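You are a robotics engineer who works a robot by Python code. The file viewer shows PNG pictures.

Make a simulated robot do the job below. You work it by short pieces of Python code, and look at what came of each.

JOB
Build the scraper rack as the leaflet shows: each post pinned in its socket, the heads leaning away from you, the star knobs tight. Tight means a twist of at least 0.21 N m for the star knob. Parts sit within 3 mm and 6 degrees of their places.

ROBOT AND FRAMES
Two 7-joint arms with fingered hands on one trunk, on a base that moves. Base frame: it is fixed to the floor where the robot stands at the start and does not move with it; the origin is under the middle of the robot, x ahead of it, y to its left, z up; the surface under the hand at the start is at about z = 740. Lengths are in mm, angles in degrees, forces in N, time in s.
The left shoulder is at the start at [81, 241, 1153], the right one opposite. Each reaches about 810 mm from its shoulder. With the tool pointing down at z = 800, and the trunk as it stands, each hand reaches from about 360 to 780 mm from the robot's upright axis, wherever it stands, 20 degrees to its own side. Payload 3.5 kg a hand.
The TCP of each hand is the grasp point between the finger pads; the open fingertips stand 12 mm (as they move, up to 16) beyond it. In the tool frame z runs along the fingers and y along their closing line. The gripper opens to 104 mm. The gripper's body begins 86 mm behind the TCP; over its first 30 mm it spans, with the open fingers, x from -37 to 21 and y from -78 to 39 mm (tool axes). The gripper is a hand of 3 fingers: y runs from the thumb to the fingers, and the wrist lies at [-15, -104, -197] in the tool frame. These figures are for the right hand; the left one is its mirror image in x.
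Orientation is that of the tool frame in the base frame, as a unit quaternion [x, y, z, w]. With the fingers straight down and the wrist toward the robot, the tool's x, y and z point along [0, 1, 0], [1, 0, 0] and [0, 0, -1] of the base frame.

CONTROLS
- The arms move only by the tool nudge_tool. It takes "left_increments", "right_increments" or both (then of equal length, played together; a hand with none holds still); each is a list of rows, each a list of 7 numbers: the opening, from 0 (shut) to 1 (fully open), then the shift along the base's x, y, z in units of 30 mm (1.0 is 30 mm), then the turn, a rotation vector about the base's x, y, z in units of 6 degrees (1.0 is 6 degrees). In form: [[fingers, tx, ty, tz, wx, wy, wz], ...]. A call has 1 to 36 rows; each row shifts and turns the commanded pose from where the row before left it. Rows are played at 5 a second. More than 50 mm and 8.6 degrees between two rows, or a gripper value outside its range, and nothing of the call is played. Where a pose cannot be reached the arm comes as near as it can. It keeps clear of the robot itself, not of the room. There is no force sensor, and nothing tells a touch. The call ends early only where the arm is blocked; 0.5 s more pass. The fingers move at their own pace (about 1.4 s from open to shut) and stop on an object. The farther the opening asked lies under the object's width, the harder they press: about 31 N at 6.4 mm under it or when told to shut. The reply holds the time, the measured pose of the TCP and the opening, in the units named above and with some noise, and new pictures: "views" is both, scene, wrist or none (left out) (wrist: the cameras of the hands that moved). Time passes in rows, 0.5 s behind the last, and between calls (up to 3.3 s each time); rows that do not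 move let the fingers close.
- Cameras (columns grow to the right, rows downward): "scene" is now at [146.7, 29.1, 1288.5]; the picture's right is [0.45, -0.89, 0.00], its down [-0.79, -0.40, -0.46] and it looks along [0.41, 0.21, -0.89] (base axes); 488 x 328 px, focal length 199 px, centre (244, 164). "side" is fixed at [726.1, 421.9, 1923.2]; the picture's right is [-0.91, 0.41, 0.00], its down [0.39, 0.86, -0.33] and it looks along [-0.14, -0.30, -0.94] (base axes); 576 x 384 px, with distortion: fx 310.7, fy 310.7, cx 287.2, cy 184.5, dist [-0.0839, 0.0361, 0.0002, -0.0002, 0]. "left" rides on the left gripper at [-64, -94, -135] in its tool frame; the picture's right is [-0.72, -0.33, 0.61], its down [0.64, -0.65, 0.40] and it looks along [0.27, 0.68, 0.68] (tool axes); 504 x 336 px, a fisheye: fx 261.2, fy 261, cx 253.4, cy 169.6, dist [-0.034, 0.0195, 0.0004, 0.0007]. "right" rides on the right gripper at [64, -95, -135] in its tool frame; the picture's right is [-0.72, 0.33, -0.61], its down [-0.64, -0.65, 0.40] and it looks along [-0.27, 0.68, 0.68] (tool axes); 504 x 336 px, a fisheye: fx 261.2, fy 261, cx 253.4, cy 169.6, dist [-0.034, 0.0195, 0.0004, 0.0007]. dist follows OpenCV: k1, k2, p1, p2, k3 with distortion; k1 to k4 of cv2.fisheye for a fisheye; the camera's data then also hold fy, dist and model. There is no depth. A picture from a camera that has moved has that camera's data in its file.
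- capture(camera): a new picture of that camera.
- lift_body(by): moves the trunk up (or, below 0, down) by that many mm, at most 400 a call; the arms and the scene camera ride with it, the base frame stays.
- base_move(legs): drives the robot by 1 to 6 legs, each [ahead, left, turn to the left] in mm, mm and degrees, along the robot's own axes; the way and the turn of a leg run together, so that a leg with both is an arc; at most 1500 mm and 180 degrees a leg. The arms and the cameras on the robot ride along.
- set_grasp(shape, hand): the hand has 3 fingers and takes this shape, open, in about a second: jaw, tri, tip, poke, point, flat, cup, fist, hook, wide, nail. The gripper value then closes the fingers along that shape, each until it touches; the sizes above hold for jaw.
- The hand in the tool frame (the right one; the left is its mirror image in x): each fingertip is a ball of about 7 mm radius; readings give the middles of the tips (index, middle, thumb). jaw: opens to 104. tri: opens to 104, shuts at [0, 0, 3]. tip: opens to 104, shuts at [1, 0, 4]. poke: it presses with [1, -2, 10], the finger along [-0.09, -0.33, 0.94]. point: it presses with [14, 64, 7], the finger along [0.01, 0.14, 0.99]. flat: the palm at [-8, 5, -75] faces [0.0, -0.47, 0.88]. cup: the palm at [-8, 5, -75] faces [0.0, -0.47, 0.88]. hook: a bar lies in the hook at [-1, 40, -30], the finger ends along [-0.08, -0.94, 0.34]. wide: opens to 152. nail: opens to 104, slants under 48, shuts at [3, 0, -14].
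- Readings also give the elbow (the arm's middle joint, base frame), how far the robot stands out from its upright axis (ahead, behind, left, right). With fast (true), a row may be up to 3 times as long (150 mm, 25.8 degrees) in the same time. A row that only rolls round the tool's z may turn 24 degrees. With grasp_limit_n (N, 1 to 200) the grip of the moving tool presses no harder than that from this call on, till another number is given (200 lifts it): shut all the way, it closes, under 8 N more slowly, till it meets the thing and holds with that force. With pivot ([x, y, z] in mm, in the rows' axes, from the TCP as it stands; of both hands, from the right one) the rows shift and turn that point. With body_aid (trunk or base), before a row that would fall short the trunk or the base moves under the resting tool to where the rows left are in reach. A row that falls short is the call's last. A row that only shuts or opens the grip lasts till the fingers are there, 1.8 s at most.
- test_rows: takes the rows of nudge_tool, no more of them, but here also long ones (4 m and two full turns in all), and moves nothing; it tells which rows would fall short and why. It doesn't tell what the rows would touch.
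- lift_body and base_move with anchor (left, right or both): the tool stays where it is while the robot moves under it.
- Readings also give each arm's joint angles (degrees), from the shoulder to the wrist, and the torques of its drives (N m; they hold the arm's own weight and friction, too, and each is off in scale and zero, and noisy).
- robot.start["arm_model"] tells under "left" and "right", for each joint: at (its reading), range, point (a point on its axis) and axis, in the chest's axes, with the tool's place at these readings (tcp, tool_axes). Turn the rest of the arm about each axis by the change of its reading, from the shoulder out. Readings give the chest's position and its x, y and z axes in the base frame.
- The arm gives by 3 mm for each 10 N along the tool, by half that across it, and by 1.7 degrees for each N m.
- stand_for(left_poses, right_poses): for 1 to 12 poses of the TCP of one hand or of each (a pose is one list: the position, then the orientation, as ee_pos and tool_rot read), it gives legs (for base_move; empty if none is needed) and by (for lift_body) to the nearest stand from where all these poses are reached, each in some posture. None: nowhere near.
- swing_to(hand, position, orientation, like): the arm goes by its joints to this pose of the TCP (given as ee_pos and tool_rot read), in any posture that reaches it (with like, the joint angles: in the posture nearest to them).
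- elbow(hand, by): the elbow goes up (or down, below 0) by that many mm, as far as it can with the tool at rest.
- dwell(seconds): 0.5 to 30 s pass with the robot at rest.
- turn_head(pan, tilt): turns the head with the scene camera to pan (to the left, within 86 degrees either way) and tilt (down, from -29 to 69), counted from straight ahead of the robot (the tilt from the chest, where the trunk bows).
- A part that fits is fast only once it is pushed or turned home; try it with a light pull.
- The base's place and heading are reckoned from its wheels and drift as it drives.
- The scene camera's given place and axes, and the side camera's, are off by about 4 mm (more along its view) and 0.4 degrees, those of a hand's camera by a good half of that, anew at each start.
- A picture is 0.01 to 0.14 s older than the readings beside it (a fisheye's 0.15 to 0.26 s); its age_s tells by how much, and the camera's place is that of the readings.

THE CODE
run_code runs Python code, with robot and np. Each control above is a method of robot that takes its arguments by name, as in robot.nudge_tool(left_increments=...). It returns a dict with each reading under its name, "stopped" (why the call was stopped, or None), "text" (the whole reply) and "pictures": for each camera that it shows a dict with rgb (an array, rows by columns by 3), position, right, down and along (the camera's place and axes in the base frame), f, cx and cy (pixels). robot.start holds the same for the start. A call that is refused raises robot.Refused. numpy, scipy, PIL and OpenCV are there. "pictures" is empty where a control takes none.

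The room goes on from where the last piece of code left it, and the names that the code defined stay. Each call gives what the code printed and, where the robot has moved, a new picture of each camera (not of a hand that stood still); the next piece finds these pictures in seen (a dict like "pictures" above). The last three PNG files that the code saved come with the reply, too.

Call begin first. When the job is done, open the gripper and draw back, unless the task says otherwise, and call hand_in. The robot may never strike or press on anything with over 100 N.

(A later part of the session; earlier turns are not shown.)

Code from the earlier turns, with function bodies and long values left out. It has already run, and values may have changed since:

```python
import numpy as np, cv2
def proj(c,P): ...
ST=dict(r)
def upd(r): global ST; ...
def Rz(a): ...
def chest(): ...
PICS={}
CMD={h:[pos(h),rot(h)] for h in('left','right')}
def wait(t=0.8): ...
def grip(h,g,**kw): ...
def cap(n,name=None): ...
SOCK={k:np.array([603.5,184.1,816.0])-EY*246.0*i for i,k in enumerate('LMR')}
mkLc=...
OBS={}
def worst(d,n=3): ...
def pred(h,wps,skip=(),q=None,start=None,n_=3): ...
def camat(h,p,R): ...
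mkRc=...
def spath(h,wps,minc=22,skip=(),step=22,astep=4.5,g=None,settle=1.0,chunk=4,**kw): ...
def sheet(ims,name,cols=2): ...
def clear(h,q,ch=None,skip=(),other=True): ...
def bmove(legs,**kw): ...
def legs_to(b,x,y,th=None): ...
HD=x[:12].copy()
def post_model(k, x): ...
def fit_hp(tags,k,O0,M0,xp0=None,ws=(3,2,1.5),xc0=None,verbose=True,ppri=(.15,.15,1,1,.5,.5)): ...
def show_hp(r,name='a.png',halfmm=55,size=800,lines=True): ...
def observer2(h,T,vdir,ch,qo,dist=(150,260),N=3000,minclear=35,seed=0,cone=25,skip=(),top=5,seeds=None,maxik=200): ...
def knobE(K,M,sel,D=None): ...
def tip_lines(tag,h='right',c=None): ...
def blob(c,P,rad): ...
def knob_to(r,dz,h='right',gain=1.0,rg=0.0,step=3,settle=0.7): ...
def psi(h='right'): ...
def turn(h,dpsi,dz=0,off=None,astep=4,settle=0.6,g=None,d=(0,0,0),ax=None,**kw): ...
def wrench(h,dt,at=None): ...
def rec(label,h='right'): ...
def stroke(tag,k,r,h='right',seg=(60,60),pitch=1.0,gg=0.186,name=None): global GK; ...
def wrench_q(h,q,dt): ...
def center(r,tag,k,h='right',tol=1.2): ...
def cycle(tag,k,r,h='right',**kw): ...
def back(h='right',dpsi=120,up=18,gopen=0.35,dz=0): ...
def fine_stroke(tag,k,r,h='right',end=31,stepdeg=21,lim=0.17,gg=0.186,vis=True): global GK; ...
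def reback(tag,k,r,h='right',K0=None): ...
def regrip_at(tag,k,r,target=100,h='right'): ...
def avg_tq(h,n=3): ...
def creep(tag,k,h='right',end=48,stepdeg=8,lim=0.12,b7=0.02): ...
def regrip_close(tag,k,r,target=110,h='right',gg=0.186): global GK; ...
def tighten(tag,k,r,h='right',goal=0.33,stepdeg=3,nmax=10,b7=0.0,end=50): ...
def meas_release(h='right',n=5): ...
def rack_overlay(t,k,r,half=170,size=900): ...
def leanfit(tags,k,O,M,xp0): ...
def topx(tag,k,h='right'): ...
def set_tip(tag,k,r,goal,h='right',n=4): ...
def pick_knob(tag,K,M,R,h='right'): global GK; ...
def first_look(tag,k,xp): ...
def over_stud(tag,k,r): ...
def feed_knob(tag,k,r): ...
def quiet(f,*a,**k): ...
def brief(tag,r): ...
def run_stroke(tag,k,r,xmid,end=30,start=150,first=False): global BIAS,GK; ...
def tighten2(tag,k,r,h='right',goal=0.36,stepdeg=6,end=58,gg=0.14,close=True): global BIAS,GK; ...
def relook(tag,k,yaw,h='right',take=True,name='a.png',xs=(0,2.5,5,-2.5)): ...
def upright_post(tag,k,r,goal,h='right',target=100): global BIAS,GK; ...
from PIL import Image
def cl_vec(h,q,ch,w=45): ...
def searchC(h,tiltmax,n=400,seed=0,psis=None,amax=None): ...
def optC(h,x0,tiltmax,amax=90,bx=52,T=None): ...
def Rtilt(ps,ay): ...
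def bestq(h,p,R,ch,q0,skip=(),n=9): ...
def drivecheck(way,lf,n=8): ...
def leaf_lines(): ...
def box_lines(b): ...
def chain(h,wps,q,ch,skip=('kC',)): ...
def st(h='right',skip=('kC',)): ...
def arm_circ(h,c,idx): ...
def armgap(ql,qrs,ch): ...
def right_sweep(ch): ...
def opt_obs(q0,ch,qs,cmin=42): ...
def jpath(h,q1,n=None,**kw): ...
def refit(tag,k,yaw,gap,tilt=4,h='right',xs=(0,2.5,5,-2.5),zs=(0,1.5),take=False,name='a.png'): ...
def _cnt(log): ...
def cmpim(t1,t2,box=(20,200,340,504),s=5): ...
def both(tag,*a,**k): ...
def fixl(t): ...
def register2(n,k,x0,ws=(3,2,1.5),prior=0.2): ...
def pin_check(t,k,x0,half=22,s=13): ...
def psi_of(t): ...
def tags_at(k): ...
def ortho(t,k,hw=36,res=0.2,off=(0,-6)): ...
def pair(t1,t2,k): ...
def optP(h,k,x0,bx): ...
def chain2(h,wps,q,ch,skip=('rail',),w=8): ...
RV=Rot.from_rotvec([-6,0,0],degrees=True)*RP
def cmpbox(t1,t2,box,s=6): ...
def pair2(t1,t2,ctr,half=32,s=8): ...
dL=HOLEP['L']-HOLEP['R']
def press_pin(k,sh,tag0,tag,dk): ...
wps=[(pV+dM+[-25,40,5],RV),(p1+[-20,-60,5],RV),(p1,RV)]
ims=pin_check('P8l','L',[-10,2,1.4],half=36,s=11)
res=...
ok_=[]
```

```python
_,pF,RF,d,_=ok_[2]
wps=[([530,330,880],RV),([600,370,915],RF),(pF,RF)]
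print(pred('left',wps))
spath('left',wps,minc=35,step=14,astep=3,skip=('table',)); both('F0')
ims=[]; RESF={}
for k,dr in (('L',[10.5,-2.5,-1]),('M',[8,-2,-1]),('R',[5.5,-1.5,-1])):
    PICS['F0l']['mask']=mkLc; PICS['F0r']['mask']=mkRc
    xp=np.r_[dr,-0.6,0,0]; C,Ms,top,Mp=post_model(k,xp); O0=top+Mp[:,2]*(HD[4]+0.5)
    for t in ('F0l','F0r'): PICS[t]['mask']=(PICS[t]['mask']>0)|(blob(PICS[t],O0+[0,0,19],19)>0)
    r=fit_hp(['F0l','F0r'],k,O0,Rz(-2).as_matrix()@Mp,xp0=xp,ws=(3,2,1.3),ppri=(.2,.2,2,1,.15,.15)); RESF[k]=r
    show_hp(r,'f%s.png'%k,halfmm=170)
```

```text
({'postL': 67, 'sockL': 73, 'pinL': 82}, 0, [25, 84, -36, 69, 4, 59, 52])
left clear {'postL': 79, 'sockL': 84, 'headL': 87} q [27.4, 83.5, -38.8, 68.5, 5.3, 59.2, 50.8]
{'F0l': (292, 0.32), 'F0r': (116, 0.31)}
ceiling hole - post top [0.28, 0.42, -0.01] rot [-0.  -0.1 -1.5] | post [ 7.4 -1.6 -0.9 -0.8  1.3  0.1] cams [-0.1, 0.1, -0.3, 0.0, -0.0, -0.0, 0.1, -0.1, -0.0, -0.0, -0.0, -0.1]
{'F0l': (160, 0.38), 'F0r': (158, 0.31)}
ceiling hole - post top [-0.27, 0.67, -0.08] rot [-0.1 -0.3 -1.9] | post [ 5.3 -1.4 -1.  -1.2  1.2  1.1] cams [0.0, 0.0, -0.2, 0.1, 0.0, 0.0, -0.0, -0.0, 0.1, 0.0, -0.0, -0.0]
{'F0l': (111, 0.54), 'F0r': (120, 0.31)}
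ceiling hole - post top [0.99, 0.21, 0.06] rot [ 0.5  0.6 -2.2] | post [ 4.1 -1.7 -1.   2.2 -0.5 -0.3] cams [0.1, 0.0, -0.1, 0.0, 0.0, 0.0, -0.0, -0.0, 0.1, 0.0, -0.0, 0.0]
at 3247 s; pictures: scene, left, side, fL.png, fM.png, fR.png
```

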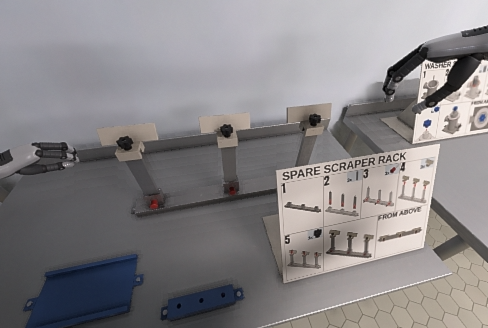

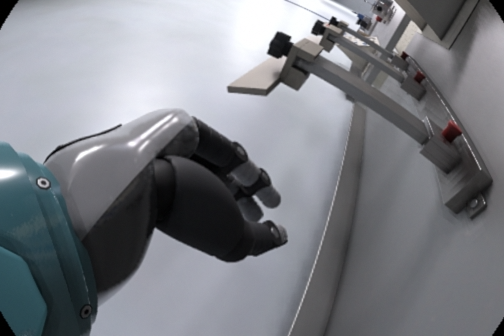

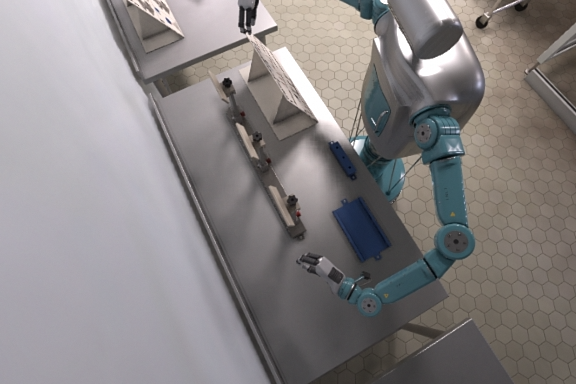

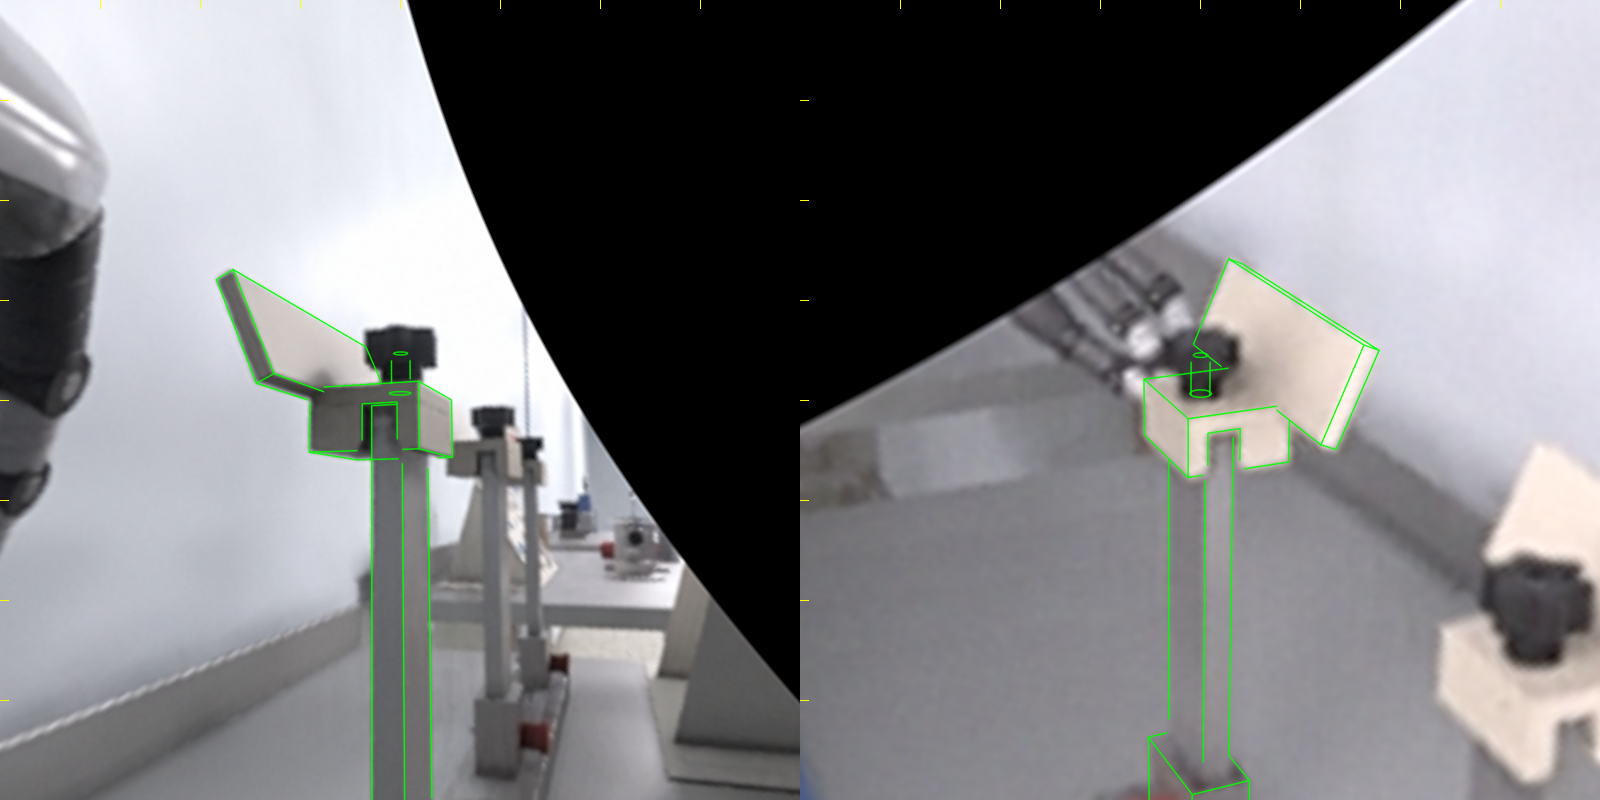

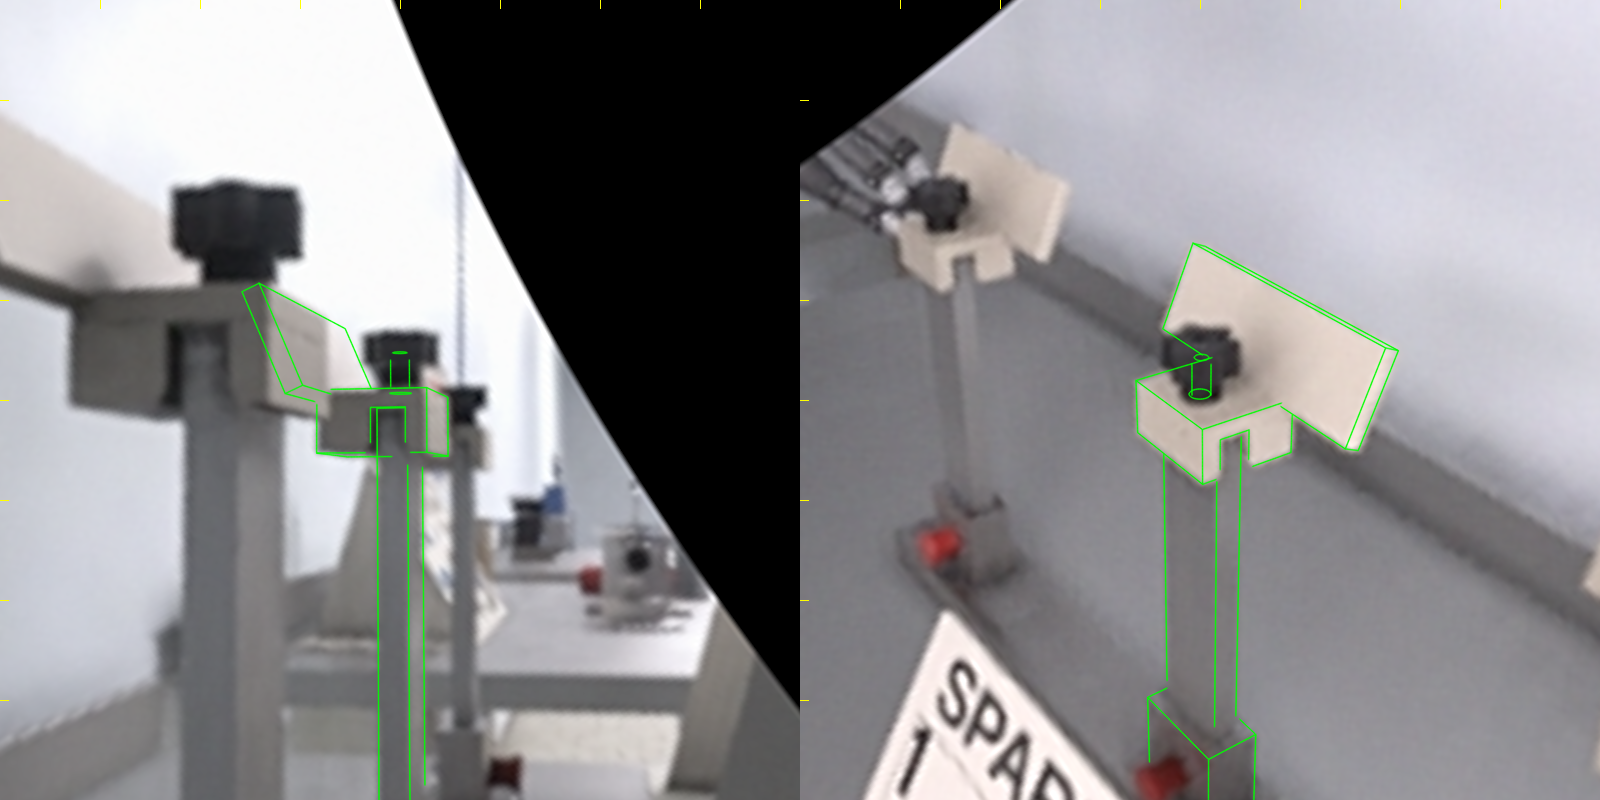

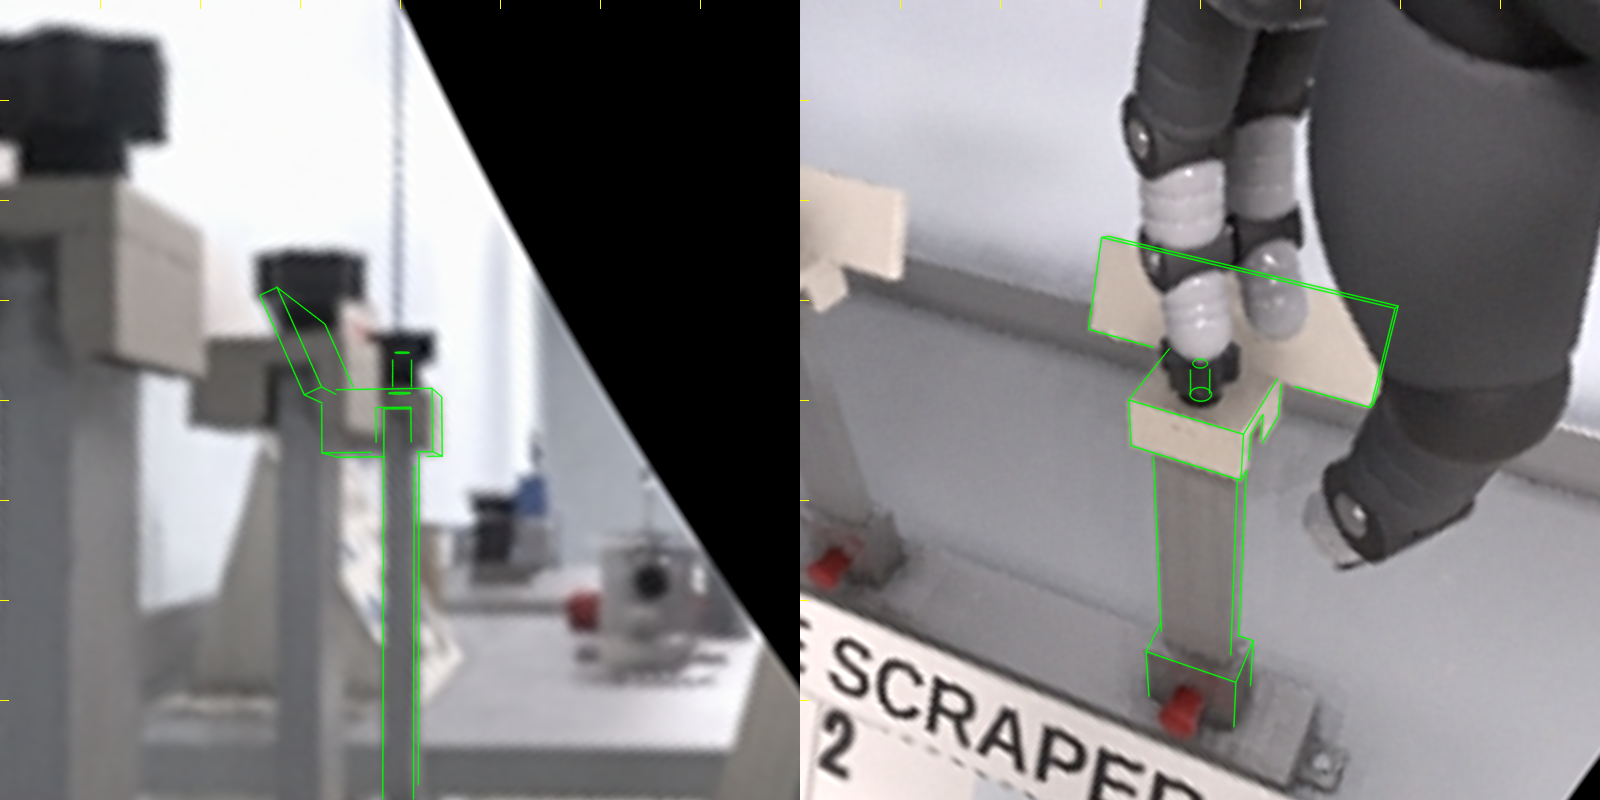

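```python
spath('left',[([560,400,1010],RF),([430,380,1080],RF)],minc=50,step=20,skip=('table',))
spath('right',[([400,-400,1160],CMD['right'][1])],minc=50,step=20)
b=list(ST['robot x, y, heading'])
r_=bmove(legs_to(b,-110,0,0))
grip('left',1.0); grip('right',1.0); wait(3)
r1=upd(robot.turn_head(pan=-3,tilt=35))
print(worst(clear('left',ST['left_joint angles'])),worst(clear('right',ST['right_joint angles'])))
Image.fromarray(r1['pictures']['scene']['rgb']).resize((1464,984),Image.LANCZOS).save('scene_now.png')
s1=cap('side','s_end')['rgb']; s0=robot.start['pictures']['side']['rgb']
Image.fromarray(np.hstack([cv2.resize(s[10:330,130:430],None,fx=2.9,fy=2.9,interpolation=cv2.INTER_CUBIC) for s in (s0,s1)])).save('side_cmp.png')
```

```text
left clear {'headL': 113, 'capL': 152, 'postL': 159} q [32.8, 139.8, -81.4, 112.5, 41.5, 80.1, 22.9]
right clear {'leaf': 131, 'capR': 203, 'postR': 217} q [85.6, 68.5, -34.9, 101.3, 116.0, -87.5, -22.3]
base [-111.4, -0.4, 0.2] []
left width 99.4 tips [[-9.1, 59.1, 2.7], [9.1, 58.8, 3.2], [-0.1, -59.7, 2.6]]
right width 98.5 tips [[8.0, 57.7, 3.4], [-8.7, 58.6, 4.2], [0.2, -59.8, 2.0]]
{'table': 303, 'cradle': 317, 'nbL': 339} {'leaf': 179, 'capR': 278, 'postR': 293}
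at 3271 s; pictures: scene, right, left, side, scene_now.png, side_cmp.png
```

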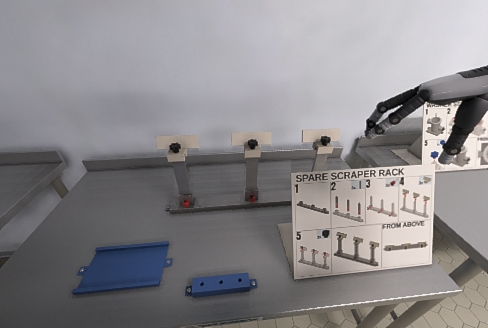

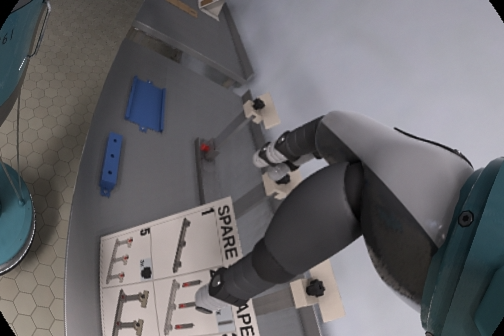

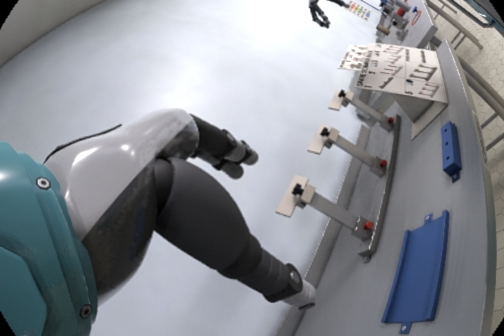

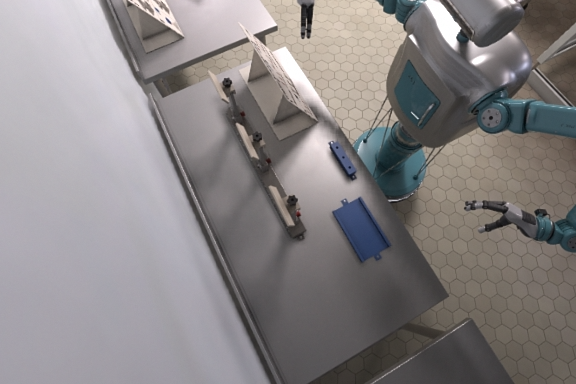

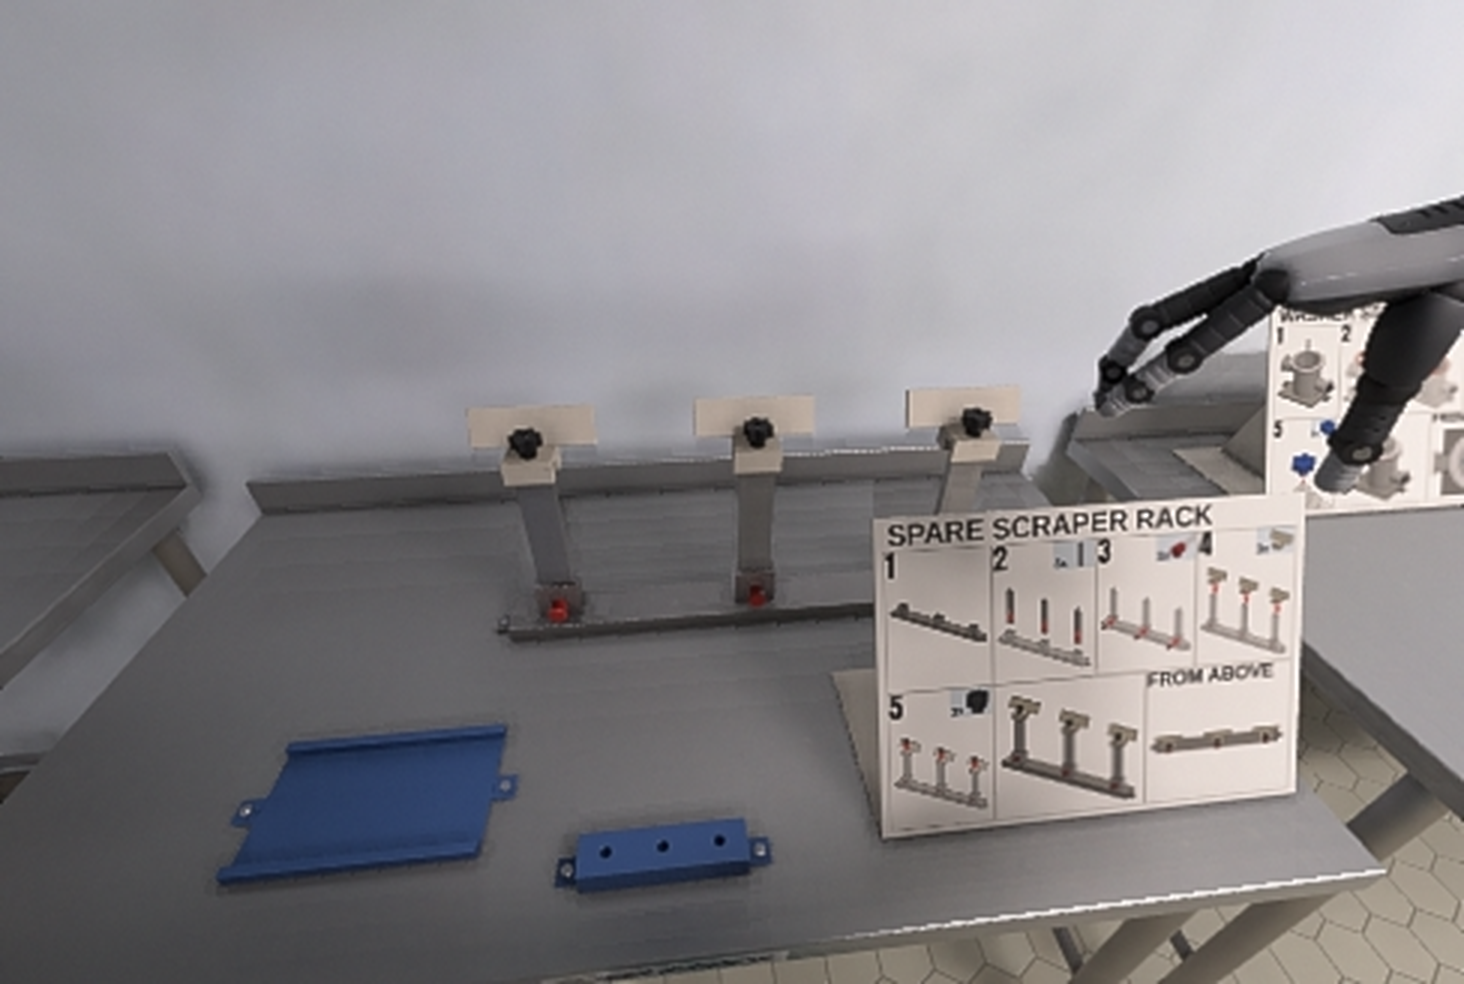

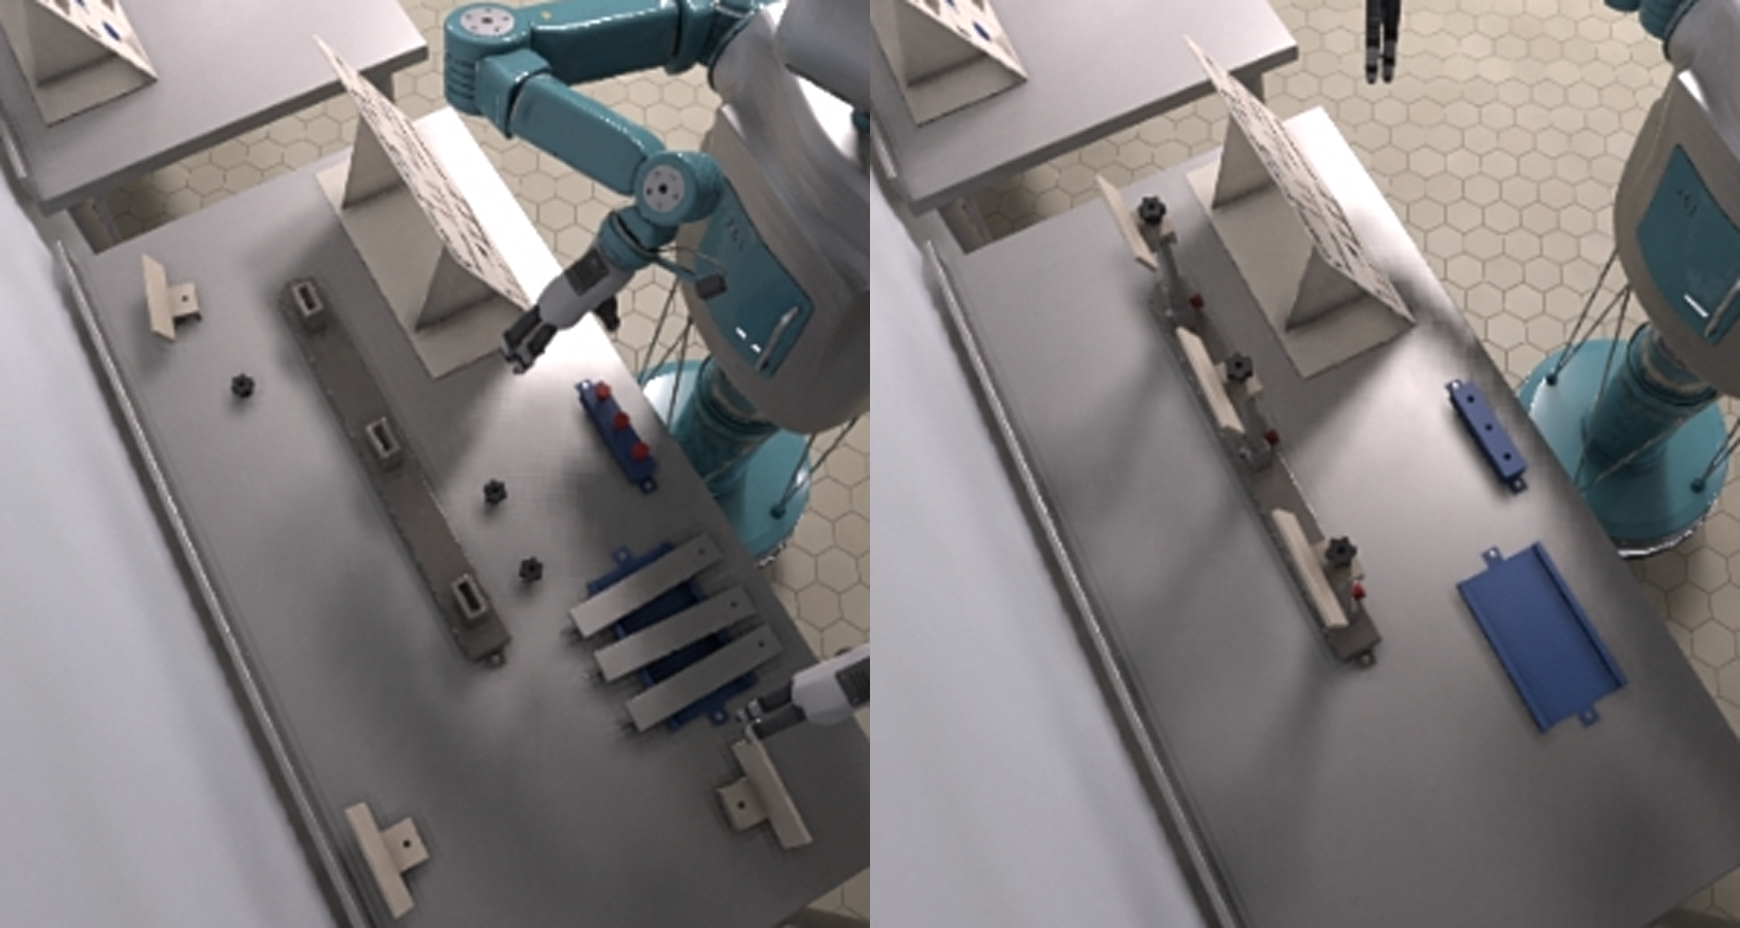

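Request:
hand_in()

```text
Handed in.
```

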